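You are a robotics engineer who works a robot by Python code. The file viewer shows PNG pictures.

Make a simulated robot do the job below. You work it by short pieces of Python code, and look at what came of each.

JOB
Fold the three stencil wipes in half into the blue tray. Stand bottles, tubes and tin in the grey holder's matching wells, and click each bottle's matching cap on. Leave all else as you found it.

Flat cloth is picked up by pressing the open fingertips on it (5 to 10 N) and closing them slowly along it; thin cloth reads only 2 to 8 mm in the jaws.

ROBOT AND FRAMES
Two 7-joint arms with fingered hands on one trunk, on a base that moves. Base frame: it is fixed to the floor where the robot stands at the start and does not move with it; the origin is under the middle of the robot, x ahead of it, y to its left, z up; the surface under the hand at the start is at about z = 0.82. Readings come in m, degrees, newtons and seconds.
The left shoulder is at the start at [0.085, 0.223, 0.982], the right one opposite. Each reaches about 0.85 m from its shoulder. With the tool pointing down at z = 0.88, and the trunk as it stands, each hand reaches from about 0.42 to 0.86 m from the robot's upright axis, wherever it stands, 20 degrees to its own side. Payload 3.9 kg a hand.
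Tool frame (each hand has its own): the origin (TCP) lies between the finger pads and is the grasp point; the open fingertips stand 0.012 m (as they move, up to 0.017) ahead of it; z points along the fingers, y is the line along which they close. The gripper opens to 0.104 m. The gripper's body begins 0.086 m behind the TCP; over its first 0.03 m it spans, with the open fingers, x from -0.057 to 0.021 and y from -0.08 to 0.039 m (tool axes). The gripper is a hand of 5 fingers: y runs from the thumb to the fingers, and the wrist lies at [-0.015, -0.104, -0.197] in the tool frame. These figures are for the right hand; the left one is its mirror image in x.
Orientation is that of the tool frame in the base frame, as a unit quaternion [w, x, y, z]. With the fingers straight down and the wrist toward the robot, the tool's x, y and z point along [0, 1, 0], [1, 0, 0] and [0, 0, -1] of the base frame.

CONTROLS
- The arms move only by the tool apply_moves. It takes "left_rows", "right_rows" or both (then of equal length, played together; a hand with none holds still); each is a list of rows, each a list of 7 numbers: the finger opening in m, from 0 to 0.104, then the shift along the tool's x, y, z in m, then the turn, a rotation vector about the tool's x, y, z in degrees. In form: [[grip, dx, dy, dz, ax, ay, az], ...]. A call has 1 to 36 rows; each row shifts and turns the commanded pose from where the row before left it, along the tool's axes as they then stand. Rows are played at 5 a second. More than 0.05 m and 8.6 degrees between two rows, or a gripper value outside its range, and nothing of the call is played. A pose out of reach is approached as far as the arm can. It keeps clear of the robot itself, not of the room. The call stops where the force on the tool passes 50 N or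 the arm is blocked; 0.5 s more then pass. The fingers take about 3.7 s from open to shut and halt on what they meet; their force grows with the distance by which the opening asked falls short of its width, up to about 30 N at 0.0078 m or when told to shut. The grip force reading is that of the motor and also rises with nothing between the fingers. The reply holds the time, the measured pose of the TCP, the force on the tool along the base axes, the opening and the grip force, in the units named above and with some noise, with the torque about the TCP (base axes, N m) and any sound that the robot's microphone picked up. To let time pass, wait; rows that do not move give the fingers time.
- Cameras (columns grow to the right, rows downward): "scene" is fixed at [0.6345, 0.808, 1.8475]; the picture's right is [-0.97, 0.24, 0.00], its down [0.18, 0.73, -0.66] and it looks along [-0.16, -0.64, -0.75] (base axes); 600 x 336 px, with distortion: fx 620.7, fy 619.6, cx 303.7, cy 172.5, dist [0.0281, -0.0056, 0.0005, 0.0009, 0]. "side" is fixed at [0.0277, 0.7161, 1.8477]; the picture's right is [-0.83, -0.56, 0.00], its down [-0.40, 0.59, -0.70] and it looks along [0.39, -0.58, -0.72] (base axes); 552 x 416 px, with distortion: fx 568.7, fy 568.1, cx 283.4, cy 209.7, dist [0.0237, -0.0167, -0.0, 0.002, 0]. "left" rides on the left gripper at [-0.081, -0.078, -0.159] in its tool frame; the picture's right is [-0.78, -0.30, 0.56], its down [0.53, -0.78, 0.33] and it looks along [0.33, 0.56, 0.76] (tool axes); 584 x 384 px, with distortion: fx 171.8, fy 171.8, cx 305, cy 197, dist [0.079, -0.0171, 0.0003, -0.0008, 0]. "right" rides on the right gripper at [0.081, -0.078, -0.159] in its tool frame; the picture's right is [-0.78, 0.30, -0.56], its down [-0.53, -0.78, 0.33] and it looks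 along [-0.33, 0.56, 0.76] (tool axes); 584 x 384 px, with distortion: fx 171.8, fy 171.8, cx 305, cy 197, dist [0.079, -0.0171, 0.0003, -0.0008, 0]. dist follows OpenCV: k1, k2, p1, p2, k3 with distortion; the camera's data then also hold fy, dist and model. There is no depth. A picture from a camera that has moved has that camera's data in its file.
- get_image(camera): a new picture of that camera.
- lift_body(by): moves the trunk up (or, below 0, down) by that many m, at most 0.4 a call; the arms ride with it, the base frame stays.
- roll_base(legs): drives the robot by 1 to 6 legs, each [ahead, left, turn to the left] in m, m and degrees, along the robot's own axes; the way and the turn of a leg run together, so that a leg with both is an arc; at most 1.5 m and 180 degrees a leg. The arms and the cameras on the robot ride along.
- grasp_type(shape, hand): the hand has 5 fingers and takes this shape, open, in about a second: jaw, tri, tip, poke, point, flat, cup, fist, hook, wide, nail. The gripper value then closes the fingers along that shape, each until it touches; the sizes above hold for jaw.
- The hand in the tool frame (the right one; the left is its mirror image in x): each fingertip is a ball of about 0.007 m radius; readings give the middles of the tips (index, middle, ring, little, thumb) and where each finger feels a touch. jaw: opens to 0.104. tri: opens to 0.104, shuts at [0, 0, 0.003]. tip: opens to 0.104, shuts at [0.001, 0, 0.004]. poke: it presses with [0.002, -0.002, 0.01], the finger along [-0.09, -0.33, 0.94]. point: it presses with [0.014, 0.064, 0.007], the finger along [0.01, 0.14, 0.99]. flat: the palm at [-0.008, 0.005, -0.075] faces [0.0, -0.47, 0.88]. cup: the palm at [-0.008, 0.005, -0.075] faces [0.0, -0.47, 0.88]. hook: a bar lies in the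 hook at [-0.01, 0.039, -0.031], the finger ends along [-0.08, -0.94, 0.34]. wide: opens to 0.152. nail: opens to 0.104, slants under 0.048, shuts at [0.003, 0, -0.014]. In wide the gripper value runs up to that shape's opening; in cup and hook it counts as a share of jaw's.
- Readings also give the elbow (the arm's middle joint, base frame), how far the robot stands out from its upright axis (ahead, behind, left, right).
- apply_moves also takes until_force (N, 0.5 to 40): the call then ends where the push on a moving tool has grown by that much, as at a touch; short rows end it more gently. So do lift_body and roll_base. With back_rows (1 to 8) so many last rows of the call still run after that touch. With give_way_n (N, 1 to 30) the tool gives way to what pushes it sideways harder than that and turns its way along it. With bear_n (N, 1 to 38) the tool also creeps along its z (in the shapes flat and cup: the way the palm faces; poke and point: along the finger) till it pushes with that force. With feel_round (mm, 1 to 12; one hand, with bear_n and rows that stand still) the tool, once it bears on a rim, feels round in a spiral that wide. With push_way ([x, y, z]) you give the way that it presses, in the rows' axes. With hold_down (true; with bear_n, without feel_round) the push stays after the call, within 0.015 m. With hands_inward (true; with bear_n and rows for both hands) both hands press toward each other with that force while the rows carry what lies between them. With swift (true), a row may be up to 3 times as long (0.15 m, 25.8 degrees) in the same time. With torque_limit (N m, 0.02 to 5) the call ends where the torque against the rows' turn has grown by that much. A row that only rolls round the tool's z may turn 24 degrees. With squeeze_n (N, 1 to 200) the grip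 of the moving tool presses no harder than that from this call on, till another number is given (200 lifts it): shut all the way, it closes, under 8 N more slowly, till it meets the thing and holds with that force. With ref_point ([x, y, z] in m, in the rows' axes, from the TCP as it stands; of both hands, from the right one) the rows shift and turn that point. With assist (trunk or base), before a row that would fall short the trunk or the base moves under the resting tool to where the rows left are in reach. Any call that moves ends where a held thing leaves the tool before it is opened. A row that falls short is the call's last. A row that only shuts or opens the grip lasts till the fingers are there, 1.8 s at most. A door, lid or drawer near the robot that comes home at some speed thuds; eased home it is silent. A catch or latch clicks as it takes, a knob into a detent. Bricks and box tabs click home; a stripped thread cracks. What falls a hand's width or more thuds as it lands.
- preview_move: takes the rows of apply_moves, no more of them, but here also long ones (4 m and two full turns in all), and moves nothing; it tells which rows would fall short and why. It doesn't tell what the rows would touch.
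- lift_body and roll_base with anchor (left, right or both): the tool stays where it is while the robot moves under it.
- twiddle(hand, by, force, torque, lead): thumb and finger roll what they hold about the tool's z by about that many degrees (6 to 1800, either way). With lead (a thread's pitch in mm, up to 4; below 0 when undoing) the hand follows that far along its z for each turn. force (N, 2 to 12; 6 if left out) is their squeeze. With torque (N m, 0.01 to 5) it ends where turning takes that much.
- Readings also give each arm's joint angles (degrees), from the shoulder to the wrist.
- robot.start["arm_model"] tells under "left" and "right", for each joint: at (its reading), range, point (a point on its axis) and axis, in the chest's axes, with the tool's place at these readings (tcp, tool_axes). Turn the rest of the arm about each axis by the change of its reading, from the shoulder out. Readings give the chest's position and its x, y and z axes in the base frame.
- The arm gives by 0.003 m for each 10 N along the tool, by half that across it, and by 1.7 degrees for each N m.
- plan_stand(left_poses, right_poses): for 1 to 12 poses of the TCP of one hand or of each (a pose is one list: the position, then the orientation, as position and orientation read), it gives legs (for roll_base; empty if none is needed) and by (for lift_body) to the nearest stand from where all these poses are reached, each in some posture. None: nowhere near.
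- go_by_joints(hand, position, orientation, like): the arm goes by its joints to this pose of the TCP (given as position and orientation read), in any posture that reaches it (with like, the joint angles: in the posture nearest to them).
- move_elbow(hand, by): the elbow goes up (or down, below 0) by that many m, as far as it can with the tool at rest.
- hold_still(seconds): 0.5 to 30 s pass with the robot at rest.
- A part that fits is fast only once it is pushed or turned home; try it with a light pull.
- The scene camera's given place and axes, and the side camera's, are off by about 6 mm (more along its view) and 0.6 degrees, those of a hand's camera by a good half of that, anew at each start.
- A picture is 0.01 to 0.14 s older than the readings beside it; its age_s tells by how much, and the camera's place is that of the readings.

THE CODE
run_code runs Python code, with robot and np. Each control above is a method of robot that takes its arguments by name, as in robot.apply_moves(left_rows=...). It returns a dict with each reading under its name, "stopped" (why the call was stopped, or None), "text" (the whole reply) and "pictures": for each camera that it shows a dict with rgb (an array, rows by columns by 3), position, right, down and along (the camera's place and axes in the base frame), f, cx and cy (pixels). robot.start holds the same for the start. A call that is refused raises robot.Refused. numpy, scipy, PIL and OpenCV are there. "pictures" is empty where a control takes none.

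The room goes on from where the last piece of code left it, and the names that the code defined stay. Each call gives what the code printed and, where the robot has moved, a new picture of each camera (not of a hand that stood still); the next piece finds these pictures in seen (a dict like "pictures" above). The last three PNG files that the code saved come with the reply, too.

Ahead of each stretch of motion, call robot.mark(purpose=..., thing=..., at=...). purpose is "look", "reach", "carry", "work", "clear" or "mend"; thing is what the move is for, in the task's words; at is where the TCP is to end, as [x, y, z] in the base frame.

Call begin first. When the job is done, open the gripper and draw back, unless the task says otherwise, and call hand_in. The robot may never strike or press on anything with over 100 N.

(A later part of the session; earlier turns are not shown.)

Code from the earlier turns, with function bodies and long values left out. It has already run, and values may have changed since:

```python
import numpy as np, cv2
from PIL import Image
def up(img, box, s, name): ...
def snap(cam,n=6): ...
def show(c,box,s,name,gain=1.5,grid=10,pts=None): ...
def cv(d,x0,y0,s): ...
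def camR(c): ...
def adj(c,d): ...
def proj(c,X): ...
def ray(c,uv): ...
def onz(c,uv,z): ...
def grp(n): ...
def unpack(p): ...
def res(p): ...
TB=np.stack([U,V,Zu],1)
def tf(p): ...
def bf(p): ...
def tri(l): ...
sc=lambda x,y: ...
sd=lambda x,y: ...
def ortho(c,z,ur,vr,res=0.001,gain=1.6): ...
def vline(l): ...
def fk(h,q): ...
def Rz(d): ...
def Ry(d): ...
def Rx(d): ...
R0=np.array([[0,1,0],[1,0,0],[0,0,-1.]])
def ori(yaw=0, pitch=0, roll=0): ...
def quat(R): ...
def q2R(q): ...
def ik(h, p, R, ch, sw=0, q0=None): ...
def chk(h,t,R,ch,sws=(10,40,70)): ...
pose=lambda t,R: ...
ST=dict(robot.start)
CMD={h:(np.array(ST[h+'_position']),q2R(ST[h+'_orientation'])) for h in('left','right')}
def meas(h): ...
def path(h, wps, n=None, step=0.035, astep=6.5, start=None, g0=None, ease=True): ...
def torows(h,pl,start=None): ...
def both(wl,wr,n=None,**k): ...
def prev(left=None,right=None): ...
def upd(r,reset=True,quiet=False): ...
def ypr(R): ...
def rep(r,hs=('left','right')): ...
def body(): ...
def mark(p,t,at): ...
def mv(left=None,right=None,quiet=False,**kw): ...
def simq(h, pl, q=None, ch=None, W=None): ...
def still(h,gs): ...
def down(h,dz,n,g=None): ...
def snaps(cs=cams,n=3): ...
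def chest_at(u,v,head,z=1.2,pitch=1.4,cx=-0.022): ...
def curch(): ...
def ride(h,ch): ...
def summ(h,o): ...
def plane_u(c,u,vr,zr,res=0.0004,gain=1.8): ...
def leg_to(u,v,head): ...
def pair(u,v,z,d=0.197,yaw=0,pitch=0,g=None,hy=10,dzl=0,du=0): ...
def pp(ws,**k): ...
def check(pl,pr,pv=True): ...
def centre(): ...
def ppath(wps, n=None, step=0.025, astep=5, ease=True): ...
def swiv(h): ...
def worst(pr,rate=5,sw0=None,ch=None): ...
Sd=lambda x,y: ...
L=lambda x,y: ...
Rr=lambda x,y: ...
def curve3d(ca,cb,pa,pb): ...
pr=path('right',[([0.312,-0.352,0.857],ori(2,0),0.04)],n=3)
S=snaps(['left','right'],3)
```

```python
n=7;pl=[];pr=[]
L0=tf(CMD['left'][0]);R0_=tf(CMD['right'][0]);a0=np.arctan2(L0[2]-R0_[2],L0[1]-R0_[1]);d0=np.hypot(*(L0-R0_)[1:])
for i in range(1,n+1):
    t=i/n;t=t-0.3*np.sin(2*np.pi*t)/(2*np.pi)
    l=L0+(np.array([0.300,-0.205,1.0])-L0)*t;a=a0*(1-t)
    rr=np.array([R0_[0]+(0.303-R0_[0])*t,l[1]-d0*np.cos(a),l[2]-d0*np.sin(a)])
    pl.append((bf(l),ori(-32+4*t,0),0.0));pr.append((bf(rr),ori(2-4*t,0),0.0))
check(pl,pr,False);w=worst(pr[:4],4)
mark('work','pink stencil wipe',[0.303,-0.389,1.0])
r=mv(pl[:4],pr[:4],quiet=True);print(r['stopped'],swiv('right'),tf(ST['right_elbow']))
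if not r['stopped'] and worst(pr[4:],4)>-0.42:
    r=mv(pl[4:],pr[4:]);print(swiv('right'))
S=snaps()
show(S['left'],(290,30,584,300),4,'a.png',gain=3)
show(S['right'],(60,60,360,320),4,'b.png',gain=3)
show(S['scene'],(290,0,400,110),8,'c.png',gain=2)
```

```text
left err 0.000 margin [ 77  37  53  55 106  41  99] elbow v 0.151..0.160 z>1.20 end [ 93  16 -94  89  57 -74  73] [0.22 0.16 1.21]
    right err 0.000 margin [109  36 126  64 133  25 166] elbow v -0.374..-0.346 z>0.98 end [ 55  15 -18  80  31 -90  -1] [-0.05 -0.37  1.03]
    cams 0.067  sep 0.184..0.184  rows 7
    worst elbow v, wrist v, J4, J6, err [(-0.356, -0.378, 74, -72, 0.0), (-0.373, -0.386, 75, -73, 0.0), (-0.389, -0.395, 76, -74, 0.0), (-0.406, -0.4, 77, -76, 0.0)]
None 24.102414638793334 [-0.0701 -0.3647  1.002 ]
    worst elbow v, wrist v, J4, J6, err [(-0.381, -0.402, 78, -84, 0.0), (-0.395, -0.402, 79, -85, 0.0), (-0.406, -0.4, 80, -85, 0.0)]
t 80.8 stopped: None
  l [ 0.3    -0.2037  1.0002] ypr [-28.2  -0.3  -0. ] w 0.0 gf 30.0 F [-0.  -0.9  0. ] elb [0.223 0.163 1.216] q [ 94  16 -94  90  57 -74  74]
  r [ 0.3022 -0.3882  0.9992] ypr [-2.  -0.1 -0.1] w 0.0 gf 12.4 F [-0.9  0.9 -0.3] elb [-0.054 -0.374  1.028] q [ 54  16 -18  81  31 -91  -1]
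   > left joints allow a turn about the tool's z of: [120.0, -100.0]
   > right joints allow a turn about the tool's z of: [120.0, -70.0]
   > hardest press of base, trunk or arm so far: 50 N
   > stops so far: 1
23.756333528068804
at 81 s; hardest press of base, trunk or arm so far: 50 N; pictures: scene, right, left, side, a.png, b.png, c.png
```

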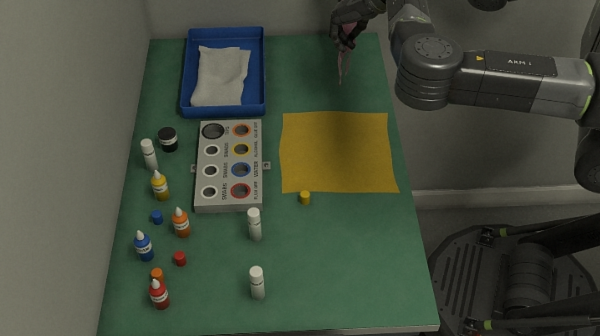

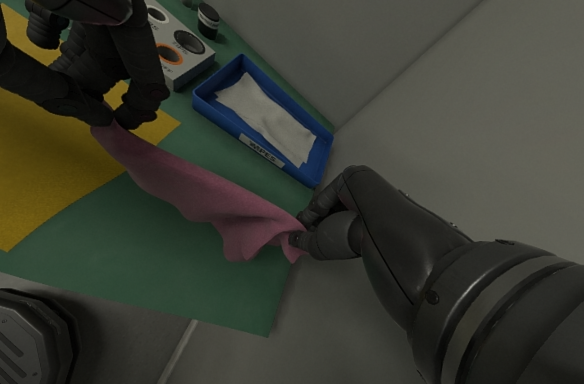

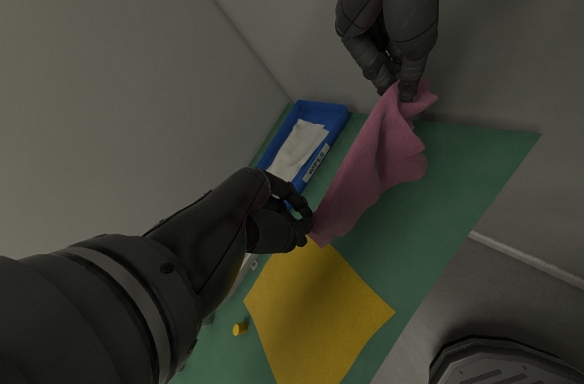

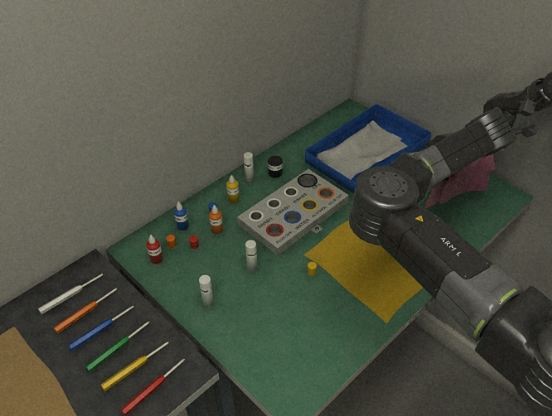

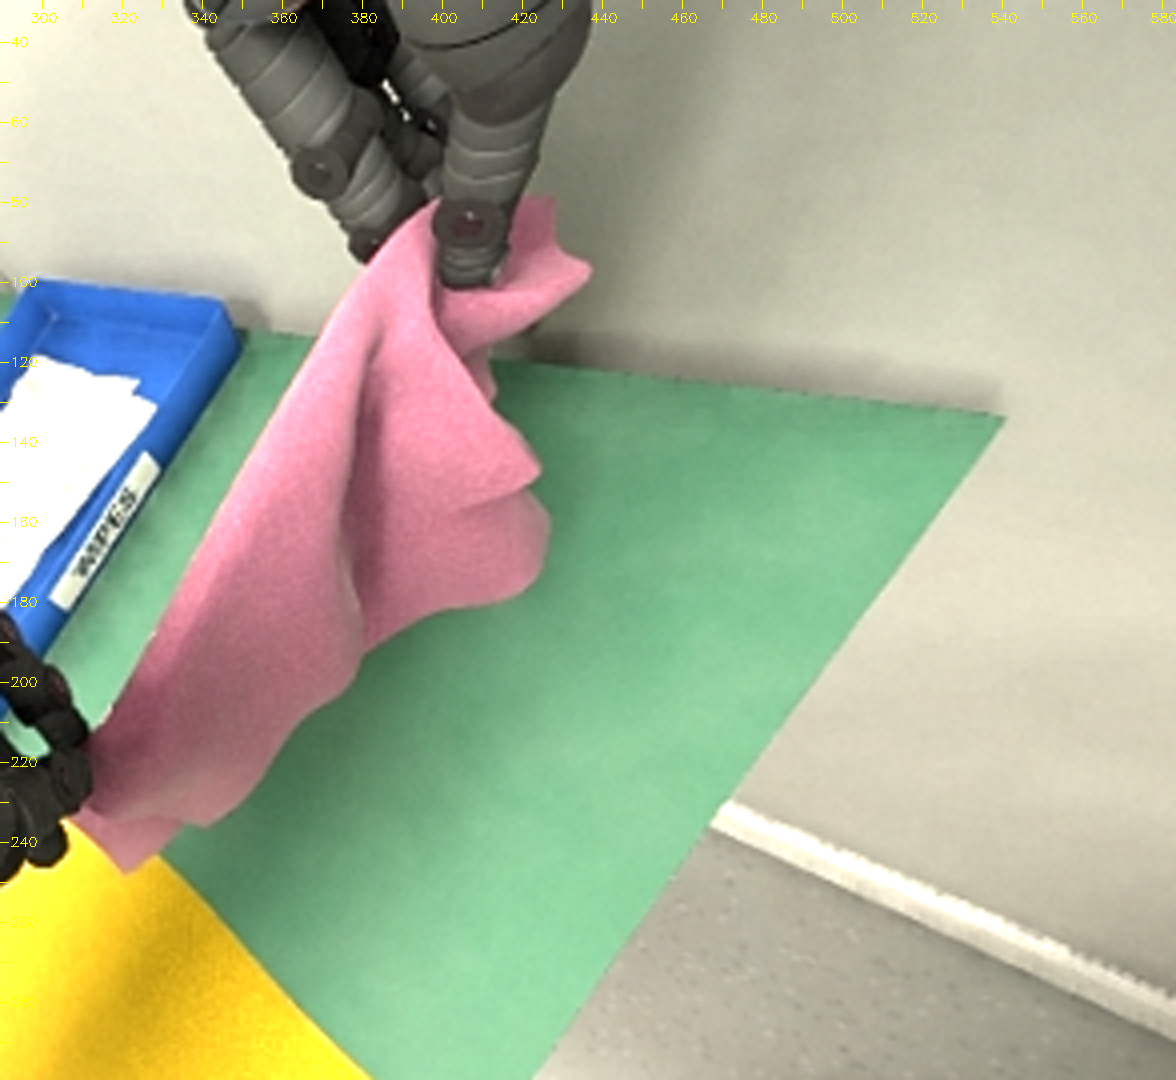

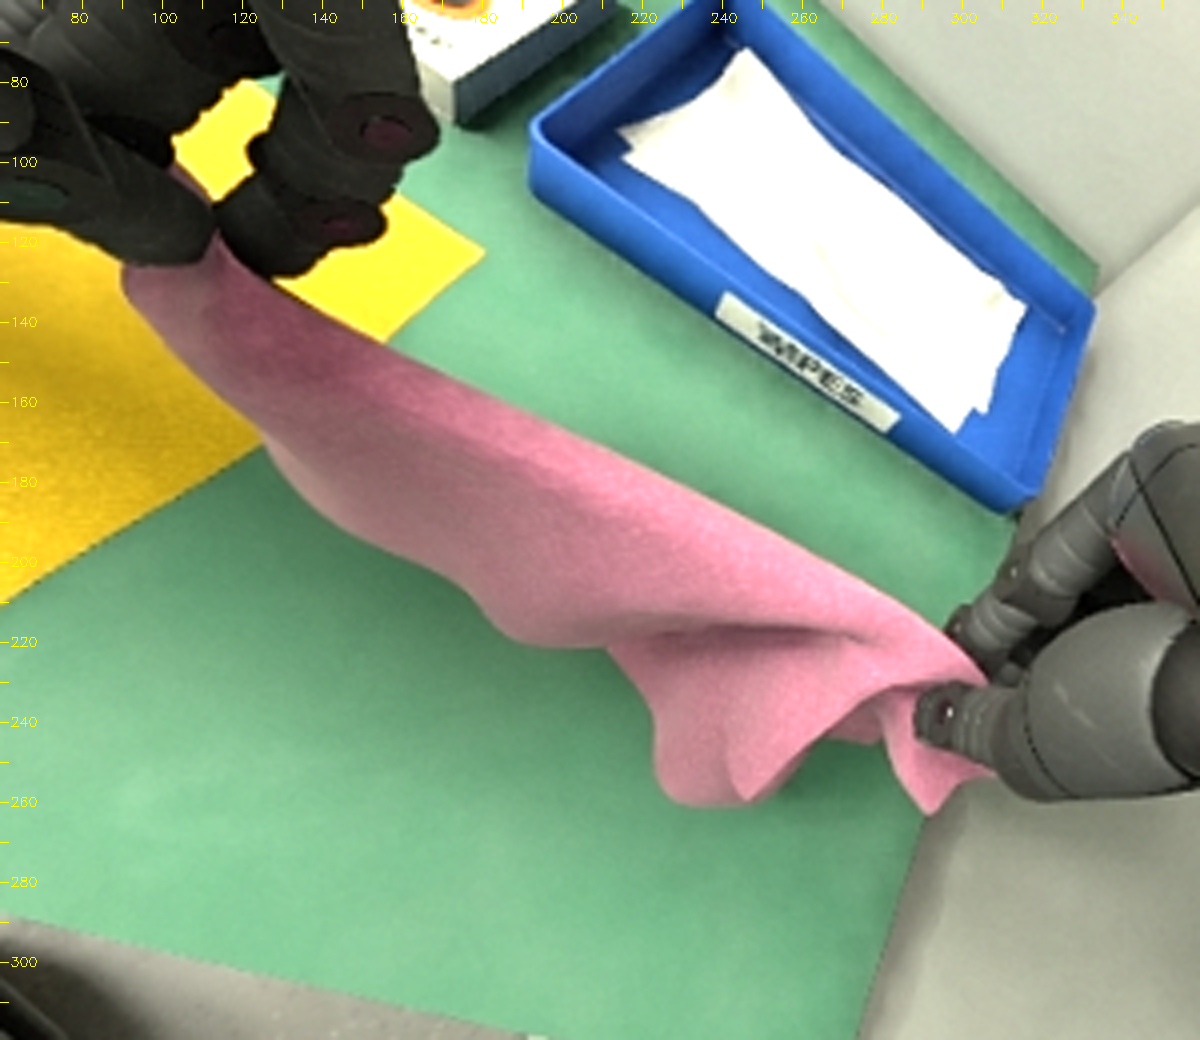

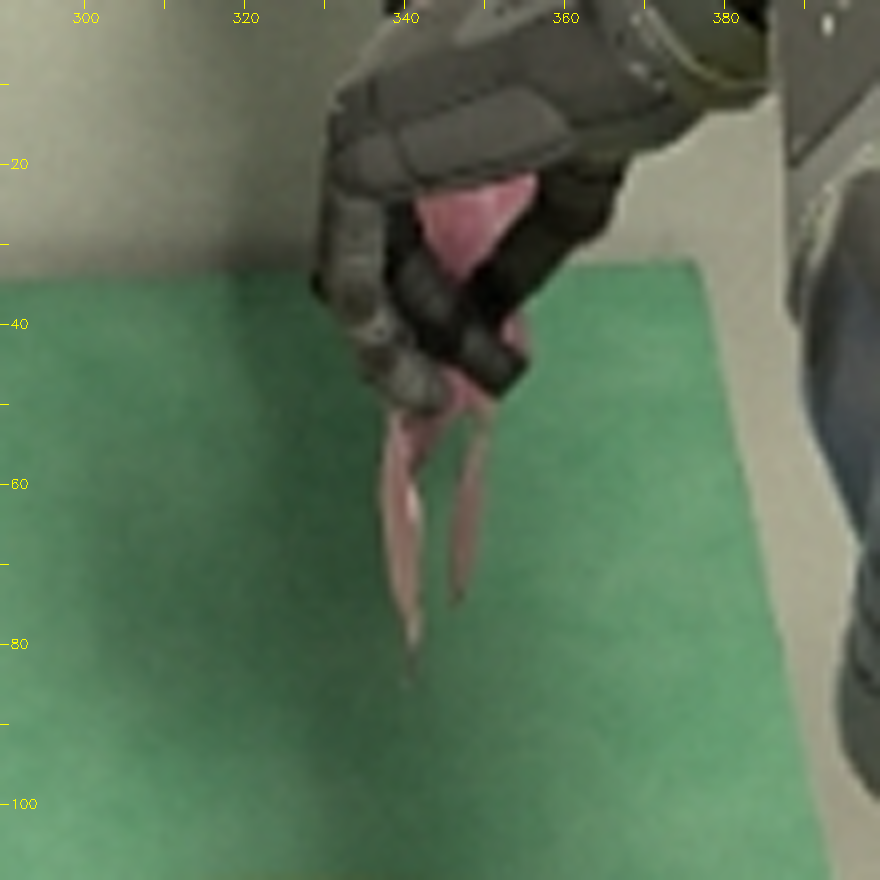

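```python
L=lambda x,y:(S['left'],(290+x/4-.5,30+y/4-.5));Rr=lambda x,y:(S['right'],(60+x/4-.5,60+y/4-.5));Sc=lambda x,y:(S['scene'],(290+x/8-.5,y/8-.5))
for n,l in dict(point=[L(541,470),Rr(748,802)],tip=[L(593,270),Rr(933,815)],curl=[L(535,580),Rr(675,800)],leftfar=[L(128,873),Sc(412,680)],leftnear=[L(210,825),Sc(456,607)]).items():
    p=tri(l);print(n,tf(p),[np.round(proj(c,p)-uv,1).tolist() for c,uv in l])
show(S['side'],(410,110,552,230),8,'c.png',gain=2.5)
Image.fromarray(np.vstack([plane_u(S[k],0.30,(-0.48,-0.16),(0.80,1.03),gain=2.8) for k in('left','side')])).save('a.png')
```

```text
point [ 0.2598 -0.36    0.9462] [[0.9, -0.2], [-0.0, -0.7]]
tip [ 0.2725 -0.4071  0.9671] [[1.0, -0.4], [-0.1, -0.8]]
curl [ 0.2604 -0.3526  0.8854] [[-0.1, 0.0], [-0.0, 0.1]]
leftfar [ 0.3171 -0.1751  0.9021] [[0.9, 1.5], [-1.0, -0.6]]
leftnear [ 0.3006 -0.211   0.8987] [[1.0, 1.5], [-1.0, -0.6]]
at 81 s; hardest press of base, trunk or arm so far: 50 N; pictures: c.png, a.png
```

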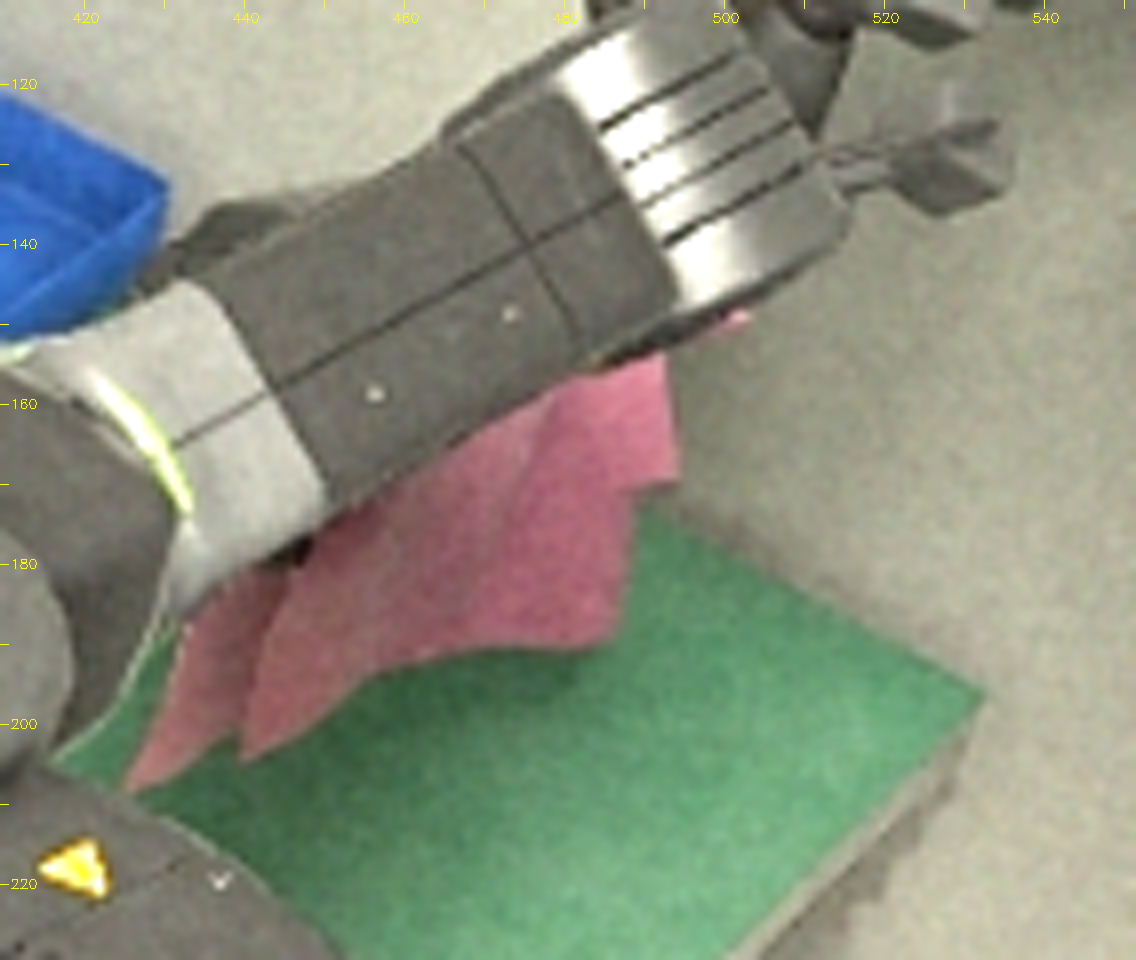

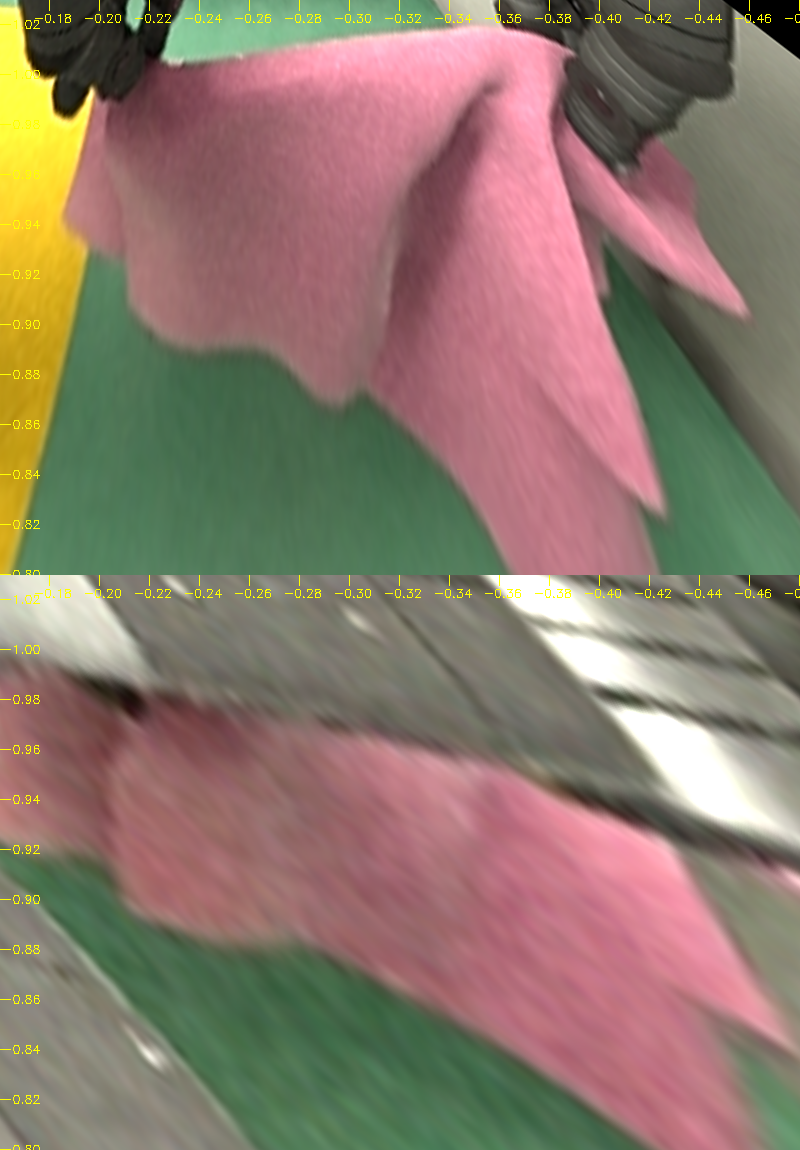

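```python
def spheres(h,g=0.0):
    w=g/2;s=[]
    for x in(0.006,-0.011,-0.028):
        s+=[(x,0.008+w,0.003,0.008),(x,0.022+w*.8,-0.015,0.009),(x,0.033+w*.5,-0.038,0.009),(x,0.03+w*.2,-0.062,0.01)]
    s+=[(-0.043,0.012+w,-0.012,0.008),(-0.045,0.028+w*.6,-0.035,0.009),(-0.046,0.025,-0.06,0.01)]
    s+=[(0,-0.008-w,0.003,0.009),(0,-0.022-w*.8,-0.014,0.011),(0,-0.038-w*.5,-0.035,0.012),(0,-0.045-w*.2,-0.058,0.019),(-0.003,-0.04,-0.085,0.024)]
    for x in(0.0,-0.018,-0.036):
        s+=[(x,0.018,-0.085,0.021),(x,-0.008,-0.105,0.022),(x,-0.032,-0.122,0.023)]
    s+=[(-0.015,-0.06,-0.14,0.037),(-0.015,-0.078,-0.162,0.038),(-0.015,-0.104,-0.197,0.056)]
    s+=[(0.088,-0.086,-0.168,0.023),(0.062,-0.086,-0.172,0.009),(0.04,-0.086,-0.176,0.009)]
    s=np.array(s,float)
    if h=='left': s[:,0]*=-1
    return s
def world(h,p,R,g=0.0):
    s=spheres(h,g);return s[:,:3]@R.T+p,s[:,3]
def gap(a,b):
    A,ra=world('left',*a);B,rb=world('right',*b)
    return (np.linalg.norm(A[:,None]-B[None],axis=2)-ra[:,None]-rb[None]).min()
def oriR(yaw,pitch,roll): # roll about the pinch axis first, then pitch about the fold, then yaw
    return TB@Rz(yaw)@Ry(-pitch)@Rx(roll)@R0
print('now',gap(CMD['left'],CMD['right']))
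out=[]
for rr in(-30,-38,-45):
  best=[]
  for pr_ in(0,10,20,30):
    for yr in(-10,0,10,20):
      for yl in(-20,-30,-40):
        for rl in(0,-10,-20):
          for pl_ in(-10,0):
            g=gap((bf([0.3,-0.204,1.0]),oriR(yl,pl_,rl)),(bf([0.3,-0.388,1.0]),oriR(yr,pr_,rr)))
            if g>0.012: best.append((abs(pr_)+abs(yr)+abs(yl+20)*.5+abs(rl)+abs(pl_),round(g,3),(yr,pr_,rr),(yl,pl_,rl)))
  print(rr,sorted(best)[:6])
```

```text
now 0.020989373420140026
-30 [(15.0, np.float64(0.013), (0, 0, -30), (-30, 0, -10)), (20.0, np.float64(0.016), (10, 0, -30), (-20, 0, -10)), (20.0, np.float64(0.027), (0, 0, -30), (-20, 0, -20)), (20.0, np.float64(0.027), (10, 0, -30), (-40, 0, 0)), (20.0, np.float64(0.031), (0, 0, -30), (-40, 0, -10)), (25.0, np.float64(0.016), (10, 10, -30), (-30, 0, 0))]
-38 [(25.0, np.float64(0.021), (0, 0, -38), (-30, 0, -20)), (30.0, np.float64(0.012), (20, 10, -38), (-20, 0, 0)), (30.0, np.float64(0.013), (10, 20, -38), (-20, 0, 0)), (30.0, np.float64(0.015), (10, 10, -38), (-40, 0, 0)), (30.0, np.float64(0.016), (0, 20, -38), (-20, -10, 0)), (30.0, np.float64(0.017), (0, 20, -38), (-20, 0, -10))]
-45 [(30.0, np.float64(0.014), (0, 10, -45), (-20, 0, -20)), (30.0, np.float64(0.015), (10, 0, -45), (-40, 0, -10)), (30.0, np.float64(0.016), (0, 20, -45), (-20, 0, -10)), (30.0, np.float64(0.017), (10, 0, -45), (-20, 0, -20)), (30.0, np.float64(0.022), (0, 0, -45), (-40, 0, -20)), (30.0, np.float64(0.022), (0, 20, -45), (-20, -10, 0))]
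at 81 s; hardest press of base, trunk or arm so far: 50 N; pictures: none, as the robot has not moved
```

```python
pl,pr=both([([0.36,-0.204,1.0],oriR(-30,0,-15))],[([0.36,-0.387,1.0],oriR(0,10,-40))],n=6,ease=False)
check(pl,pr);print([round(gap(a[:2],b[:2]),3) for a,b in zip(pl,pr)]);w=worst(pr,4)
if w>-0.42:
    mark('mend','pink stencil wipe',[0.36,-0.387,1.0])
    r=mv(pl,pr);print(swiv('right'))
S=snaps()
show(S['left'],(290,30,584,300),4,'a.png',gain=3)
show(S['right'],(0,0,400,384),3,'b.png',gain=3)
show(S['side'],(380,90,530,230),8,'c.png',gain=2.5)
```

```text
left err 0.000 margin [ 77  40  54  56  99  44 100] elbow v 0.168..0.199 z>1.19 end [ 88  23 -88  80  65 -57  61] [0.23 0.2  1.19]
    right err 0.000 margin [115  35 106  61 138  27 169] elbow v -0.371..-0.352 z>1.02 end [ 55  12 -41  81  -4 -77   3] [-0.04 -0.35  1.02]
    cams 0.055  sep 0.183..0.184  rows 6
PREVIEW every row is in reach
left fingertips at the last pose, as now bent (base frame): [[0.322, -0.287, 0.999], [0.313, -0.256, 0.999], [0.333, -0.253, 0.992], [0.347, -0.24, 1.001], [0.315, -0.276, 1.002]]
right fingertips at the last pose, as now bent (base frame): [[0.281, -0.448, 0.994], [0.275, -0.461, 1.004], [0.27, -0.469, 1.017], [0.268, -0.473, 1.037], [0.266, -0.45, 0.994]]
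[np.float64(0.01), np.float64(0.009), np.float64(0.019), np.float64(0.021), np.float64(0.015), np.float64(0.015)]
    worst elbow v, wrist v, J4, J6, err [(-0.375, -0.377, 81, -87, 0.0), (-0.376, -0.353, 82, -85, 0.0), (-0.376, -0.331, 83, -82, 0.0), (-0.376, -0.31, 82, -80, 0.0), (-0.375, -0.29, 82, -78, 0.0), (-0.373, -0.272, 80, -76, 0.0)]
t 83.9 stopped: None
  l [ 0.3599 -0.2027  1.0002] ypr [-29.8   0.2 -15. ] w 0.0 gf 30.0 F [-0.2  0.3 -0.2] elb [0.227 0.202 1.186] q [ 88  23 -88  81  63 -58  62]
  r [ 0.359  -0.3865  0.9995] ypr [ -7.9  12.7 -39.4] w 0.0 gf 12.2 F [-0.8  0.4 -0.2] elb [-0.041 -0.352  1.023] q [ 55  12 -41  82  -4 -77   3]
   > left joints allow a turn about the tool's z of: [90.0, -90.0]
   > right joints allow a turn about the tool's z of: [60.0, -90.0]
   > hardest press of base, trunk or arm so far: 50 N
   > stops so far: 1
38.64502595788056
at 84 s; hardest press of base, trunk or arm so far: 50 N; pictures: scene, right, left, side, a.png, b.png, c.png
```

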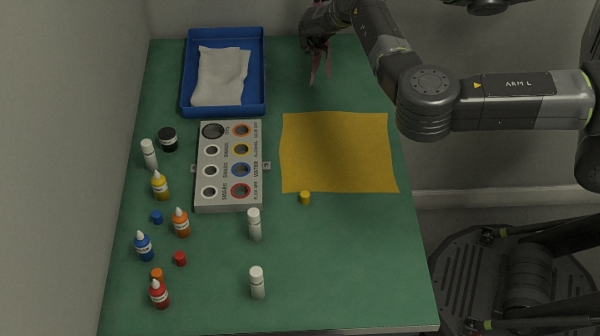

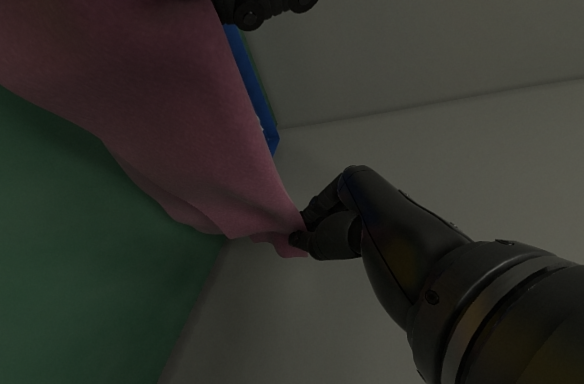

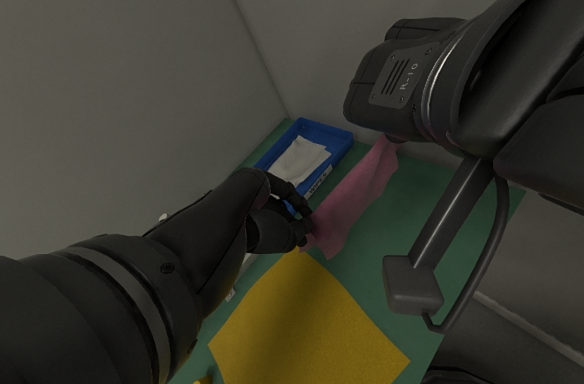

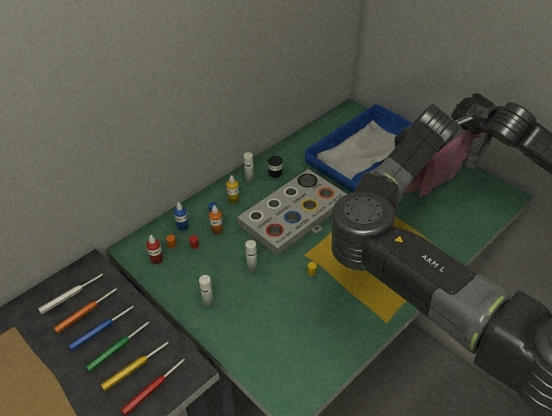

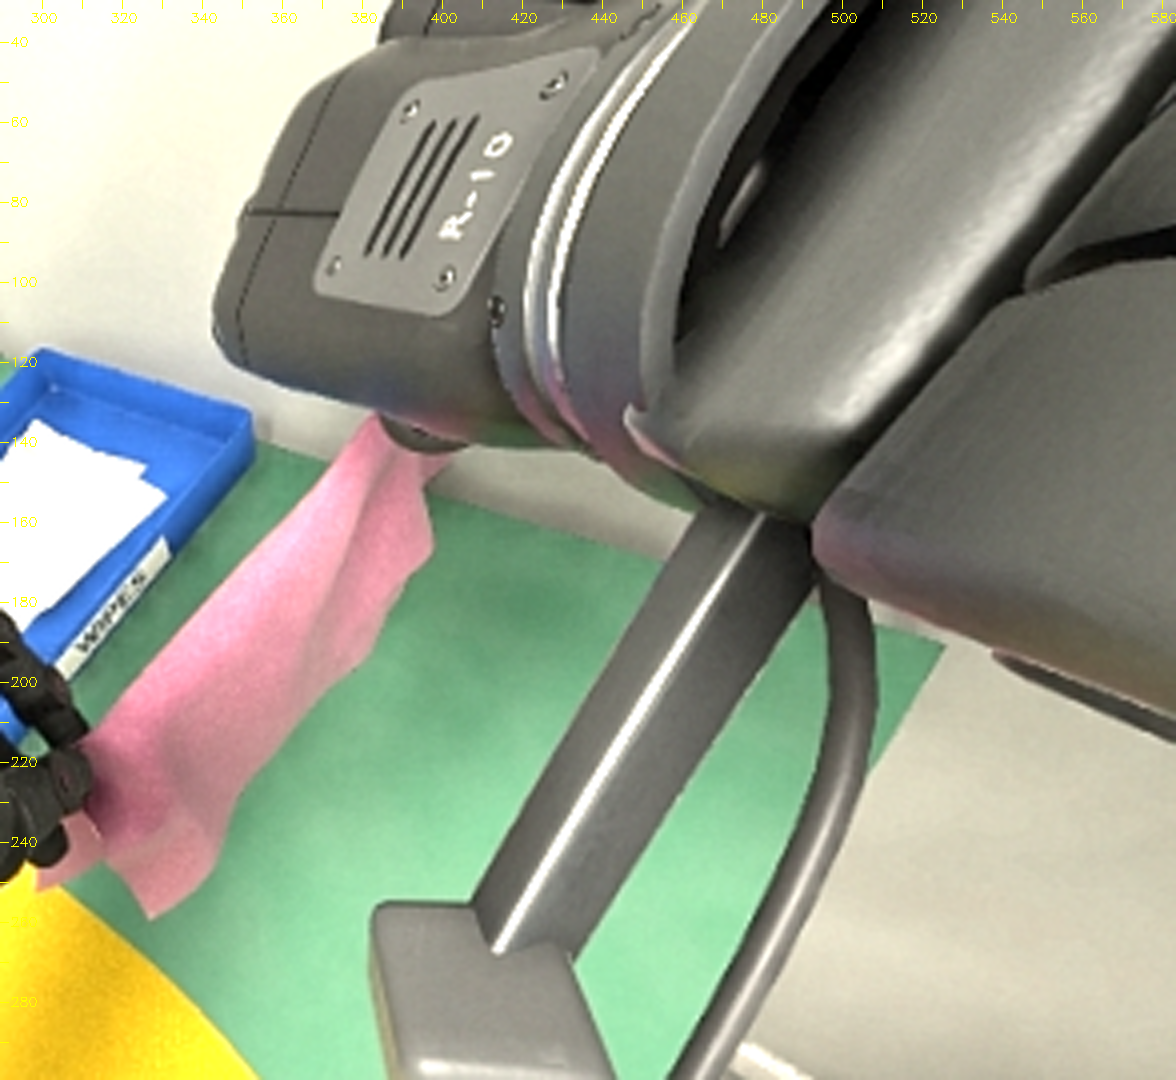

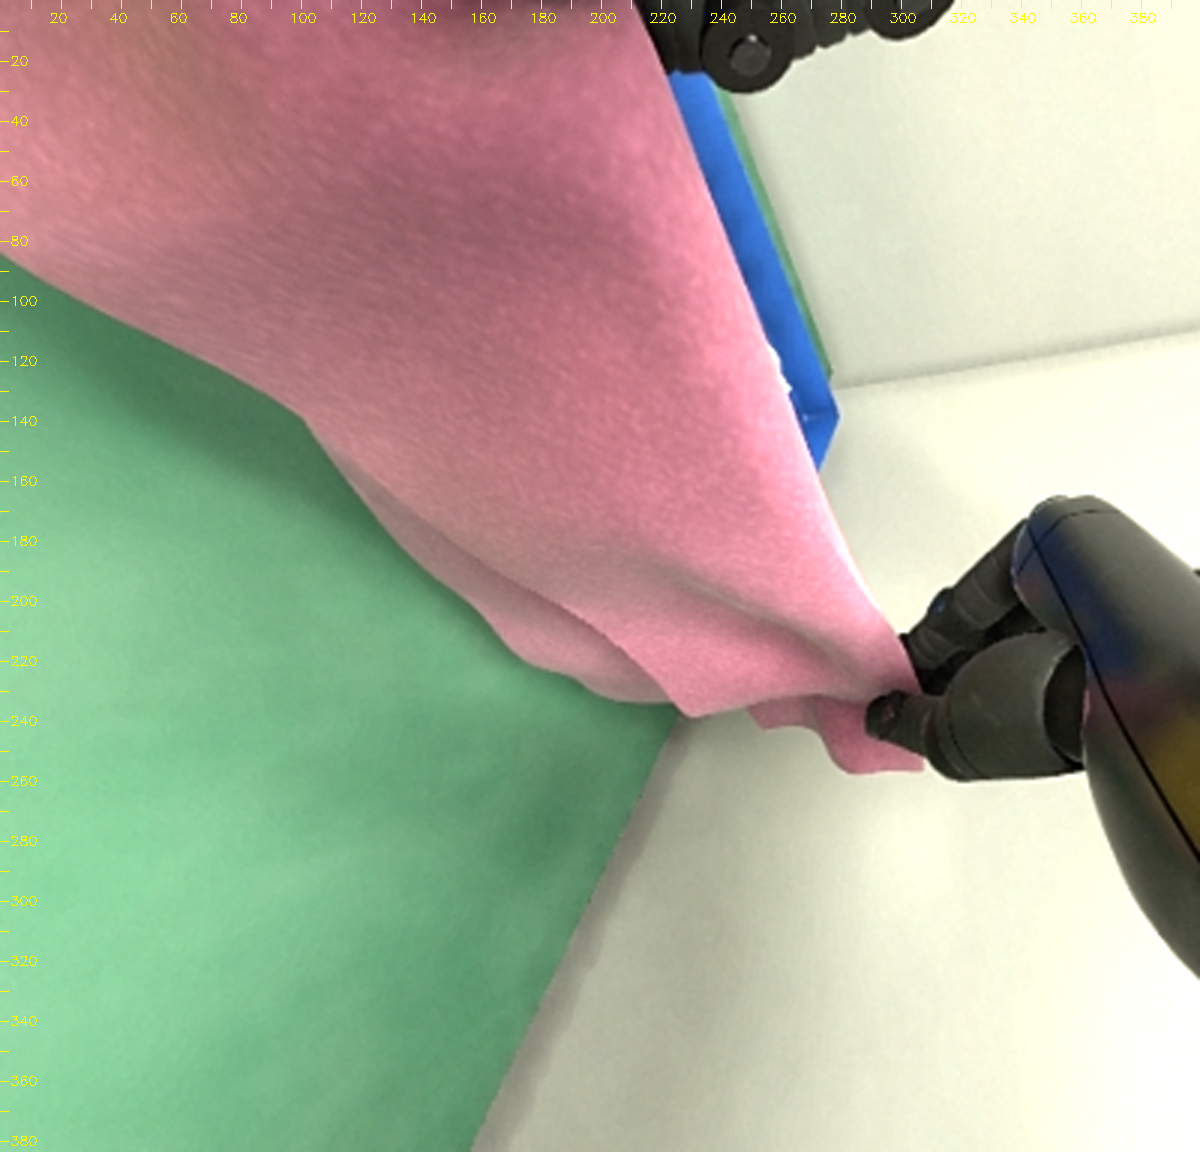

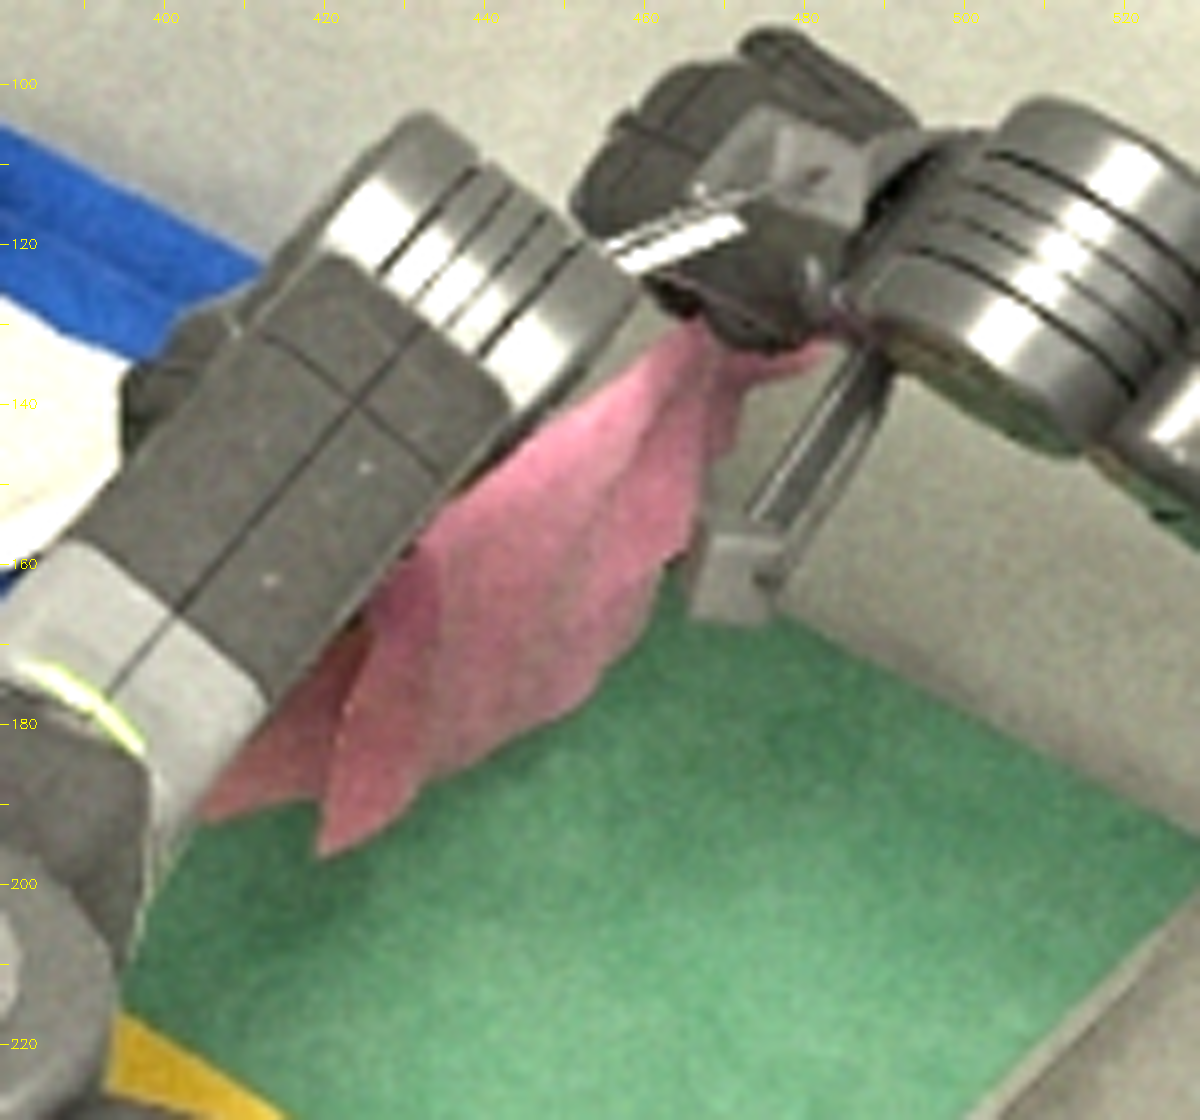

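```python
S=snaps(n=8)
show(S['left'],(290,120,420,270),8,'a.png',gain=3)
show(S['right'],(90,120,330,280),6,'b.png',gain=3.5)
show(S['scene'],(290,10,360,100),12,'c.png',gain=2.2)
for n,l in dict(point=[(S['left'],(397.8,166.5)),(S['right'],(230.5,238)),(S['side'],(465.8,158.3))],nearleft=[(S['left'],(327.3,259)),(S['side'],(419.5,196.6))],farleft=[(S['left'],(298,251.5)),(S['side'],(403.5,192.2))]).items():
    p=tri(l);print(n,tf(p),[np.round(proj(c,p)-uv,1).tolist() for c,uv in l])
```

```text
point [ 0.343  -0.3806  0.9148] [[0.4, 0.0], [-3.3, -0.5], [0.3, -1.4]]
nearleft [ 0.3462 -0.1916  0.9052] [[0.7, 0.4], [-0.4, -0.3]]
farleft [ 0.3827 -0.171   0.9137] [[3.1, 2.3], [-1.8, -1.8]]
at 84 s; hardest press of base, trunk or arm so far: 50 N; pictures: a.png, b.png, c.png
```

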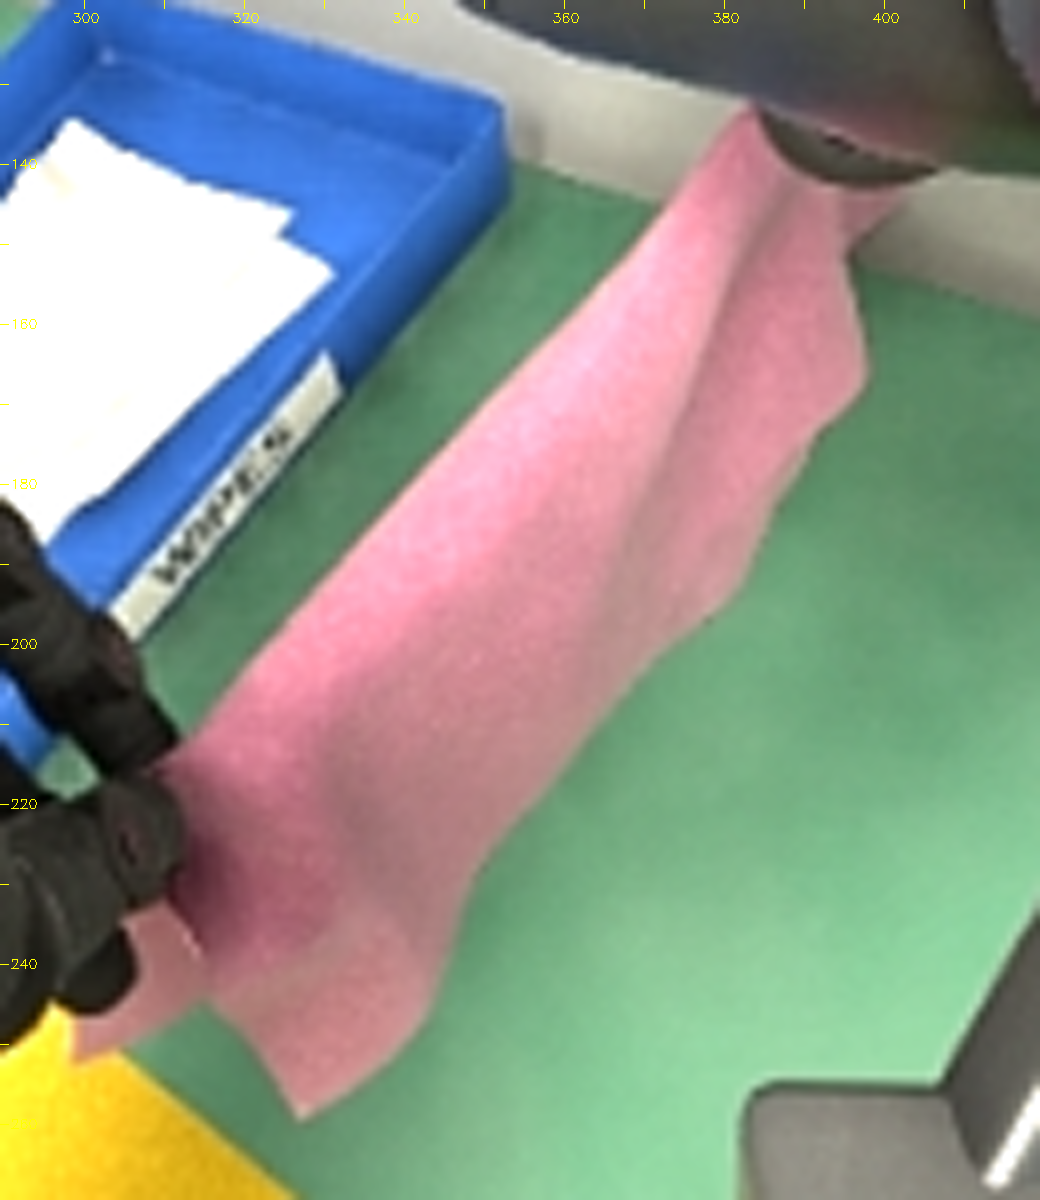

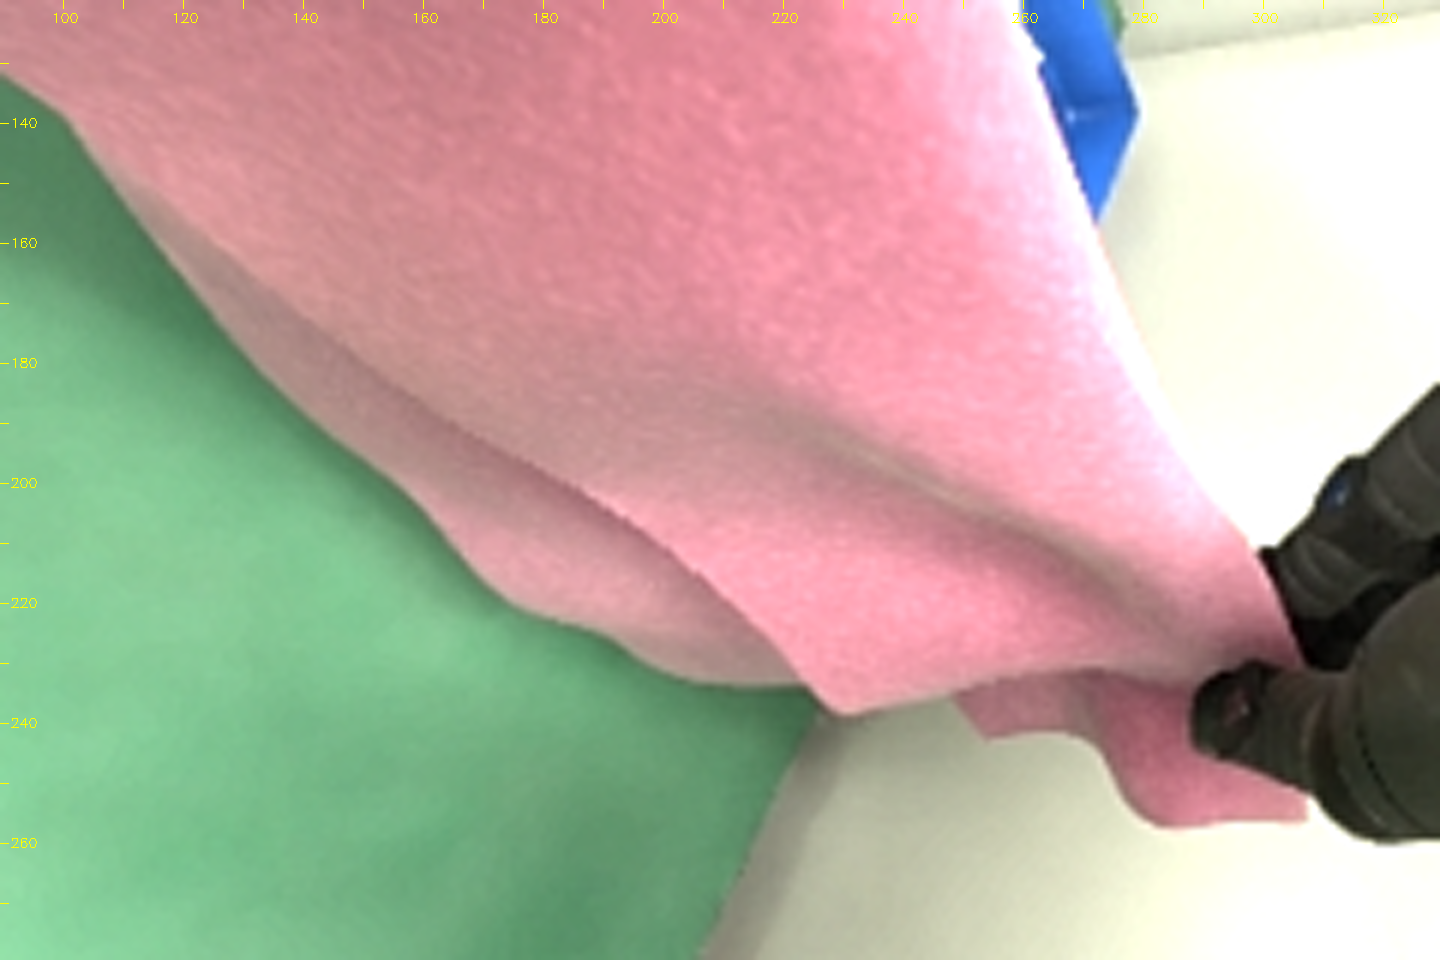

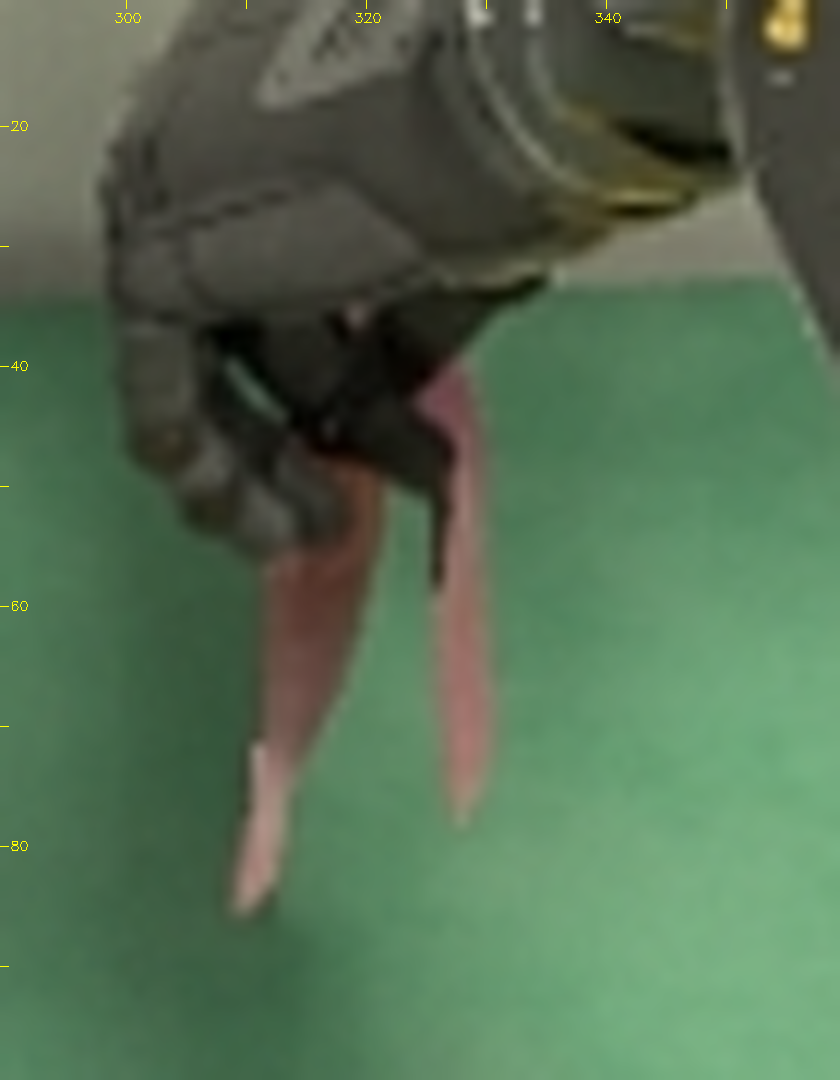

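```python
mark('carry','pink stencil wipe',[0.652,-0.39,0.872])
r=upd(robot.roll_base(legs=[leg_to(0.035,0.014,-22)]));body()
OL,OR=oriR(-30,0,-15),oriR(0,10,-40)
pl,pr=both([([0.530,-0.207,0.94],OL)],[([0.535,-0.391,0.94],OR)],n=3,ease=False)
check(pl,pr,False);w=worst(pr,5)
if w>-0.418: r=mv(pl,pr);print(swiv('right'))
S=snaps()
show(S['left'],(270,100,440,300),6,'a.png',gain=3)
show(S['right'],(0,0,400,384),3,'b.png',gain=3.5)
show(S['scene'],(170,0,290,125),8,'c.png',gain=2.2)
```

```text
t 86.5 stopped: None
  l [ 0.5905 -0.2043  1.0009] ypr [-29.9   0.3 -15. ] w 0.0 gf 30.2 F [-0.2  0.4 -0.1] elb [0.458 0.2   1.189] q [ 89  23 -88  81  64 -57  62]
  r [ 0.5895 -0.3875  1.    ] ypr [ -8.   12.9 -39.4] w 0.0 gf 11.8 F [-0.7  0.4 -0.6] elb [ 0.19  -0.353  1.023] q [ 55  12 -41  82  -4 -77   3]
   > hardest press of base, trunk or arm so far: 50 N
   > stops so far: 1
base [0.0339 0.014 ] head -21.837337636186753 chest [0.0121 0.0221 1.2031] pitch 1.3408436249846987 [-0.317, 0.074] [0.7, 0.36, 0.4, 0.36]
    left err 0.000 margin [ 83  46  55  53 104  58  96] elbow v 0.202..0.203 z>1.16 end [ 83  23 -92  91  52 -57  76] [0.46 0.2  1.16]
    right err 0.000 margin [109  38 106  51 157  38 165] elbow v -0.369..-0.359 z>0.98 end [ 43  19 -41  93  -7 -76   7] [ 0.13 -0.37  0.98]
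    cams 0.130  sep 0.183..0.184  rows 3
    worst elbow v, wrist v, J4, J6, err [(-0.371, -0.273, 85, -77, 0.0), (-0.388, -0.275, 89, -77, 0.0), (-0.404, -0.276, 92, -77, 0.0)]
t 88.5 stopped: None
  l [ 0.53   -0.2078  0.9394] ypr [-29.9   0.3 -15. ] w 0.0 gf 29.5 F [-0.5  0.2  0. ] elb [0.455 0.204 1.154] q [ 82  23 -91  92  51 -58  76]
  r [ 0.5357 -0.3909  0.941 ] ypr [ -7.9  12.7 -39.4] w 0.0 gf 12.2 F [-0.8  0.5 -0.2] elb [ 0.133 -0.368  0.979] q [ 43  19 -41  93  -7 -77   6]
   > left joints allow a turn about the tool's z of: [120.0, -110.0]
   > right joints allow a turn about the tool's z of: [60.0, -130.0]
   > hardest press of base, trunk or arm so far: 50 N
   > stops so far: 1
39.79546608724635
at 89 s; hardest press of base, trunk or arm so far: 50 N; pictures: scene, right, left, side, a.png, b.png, c.png
```

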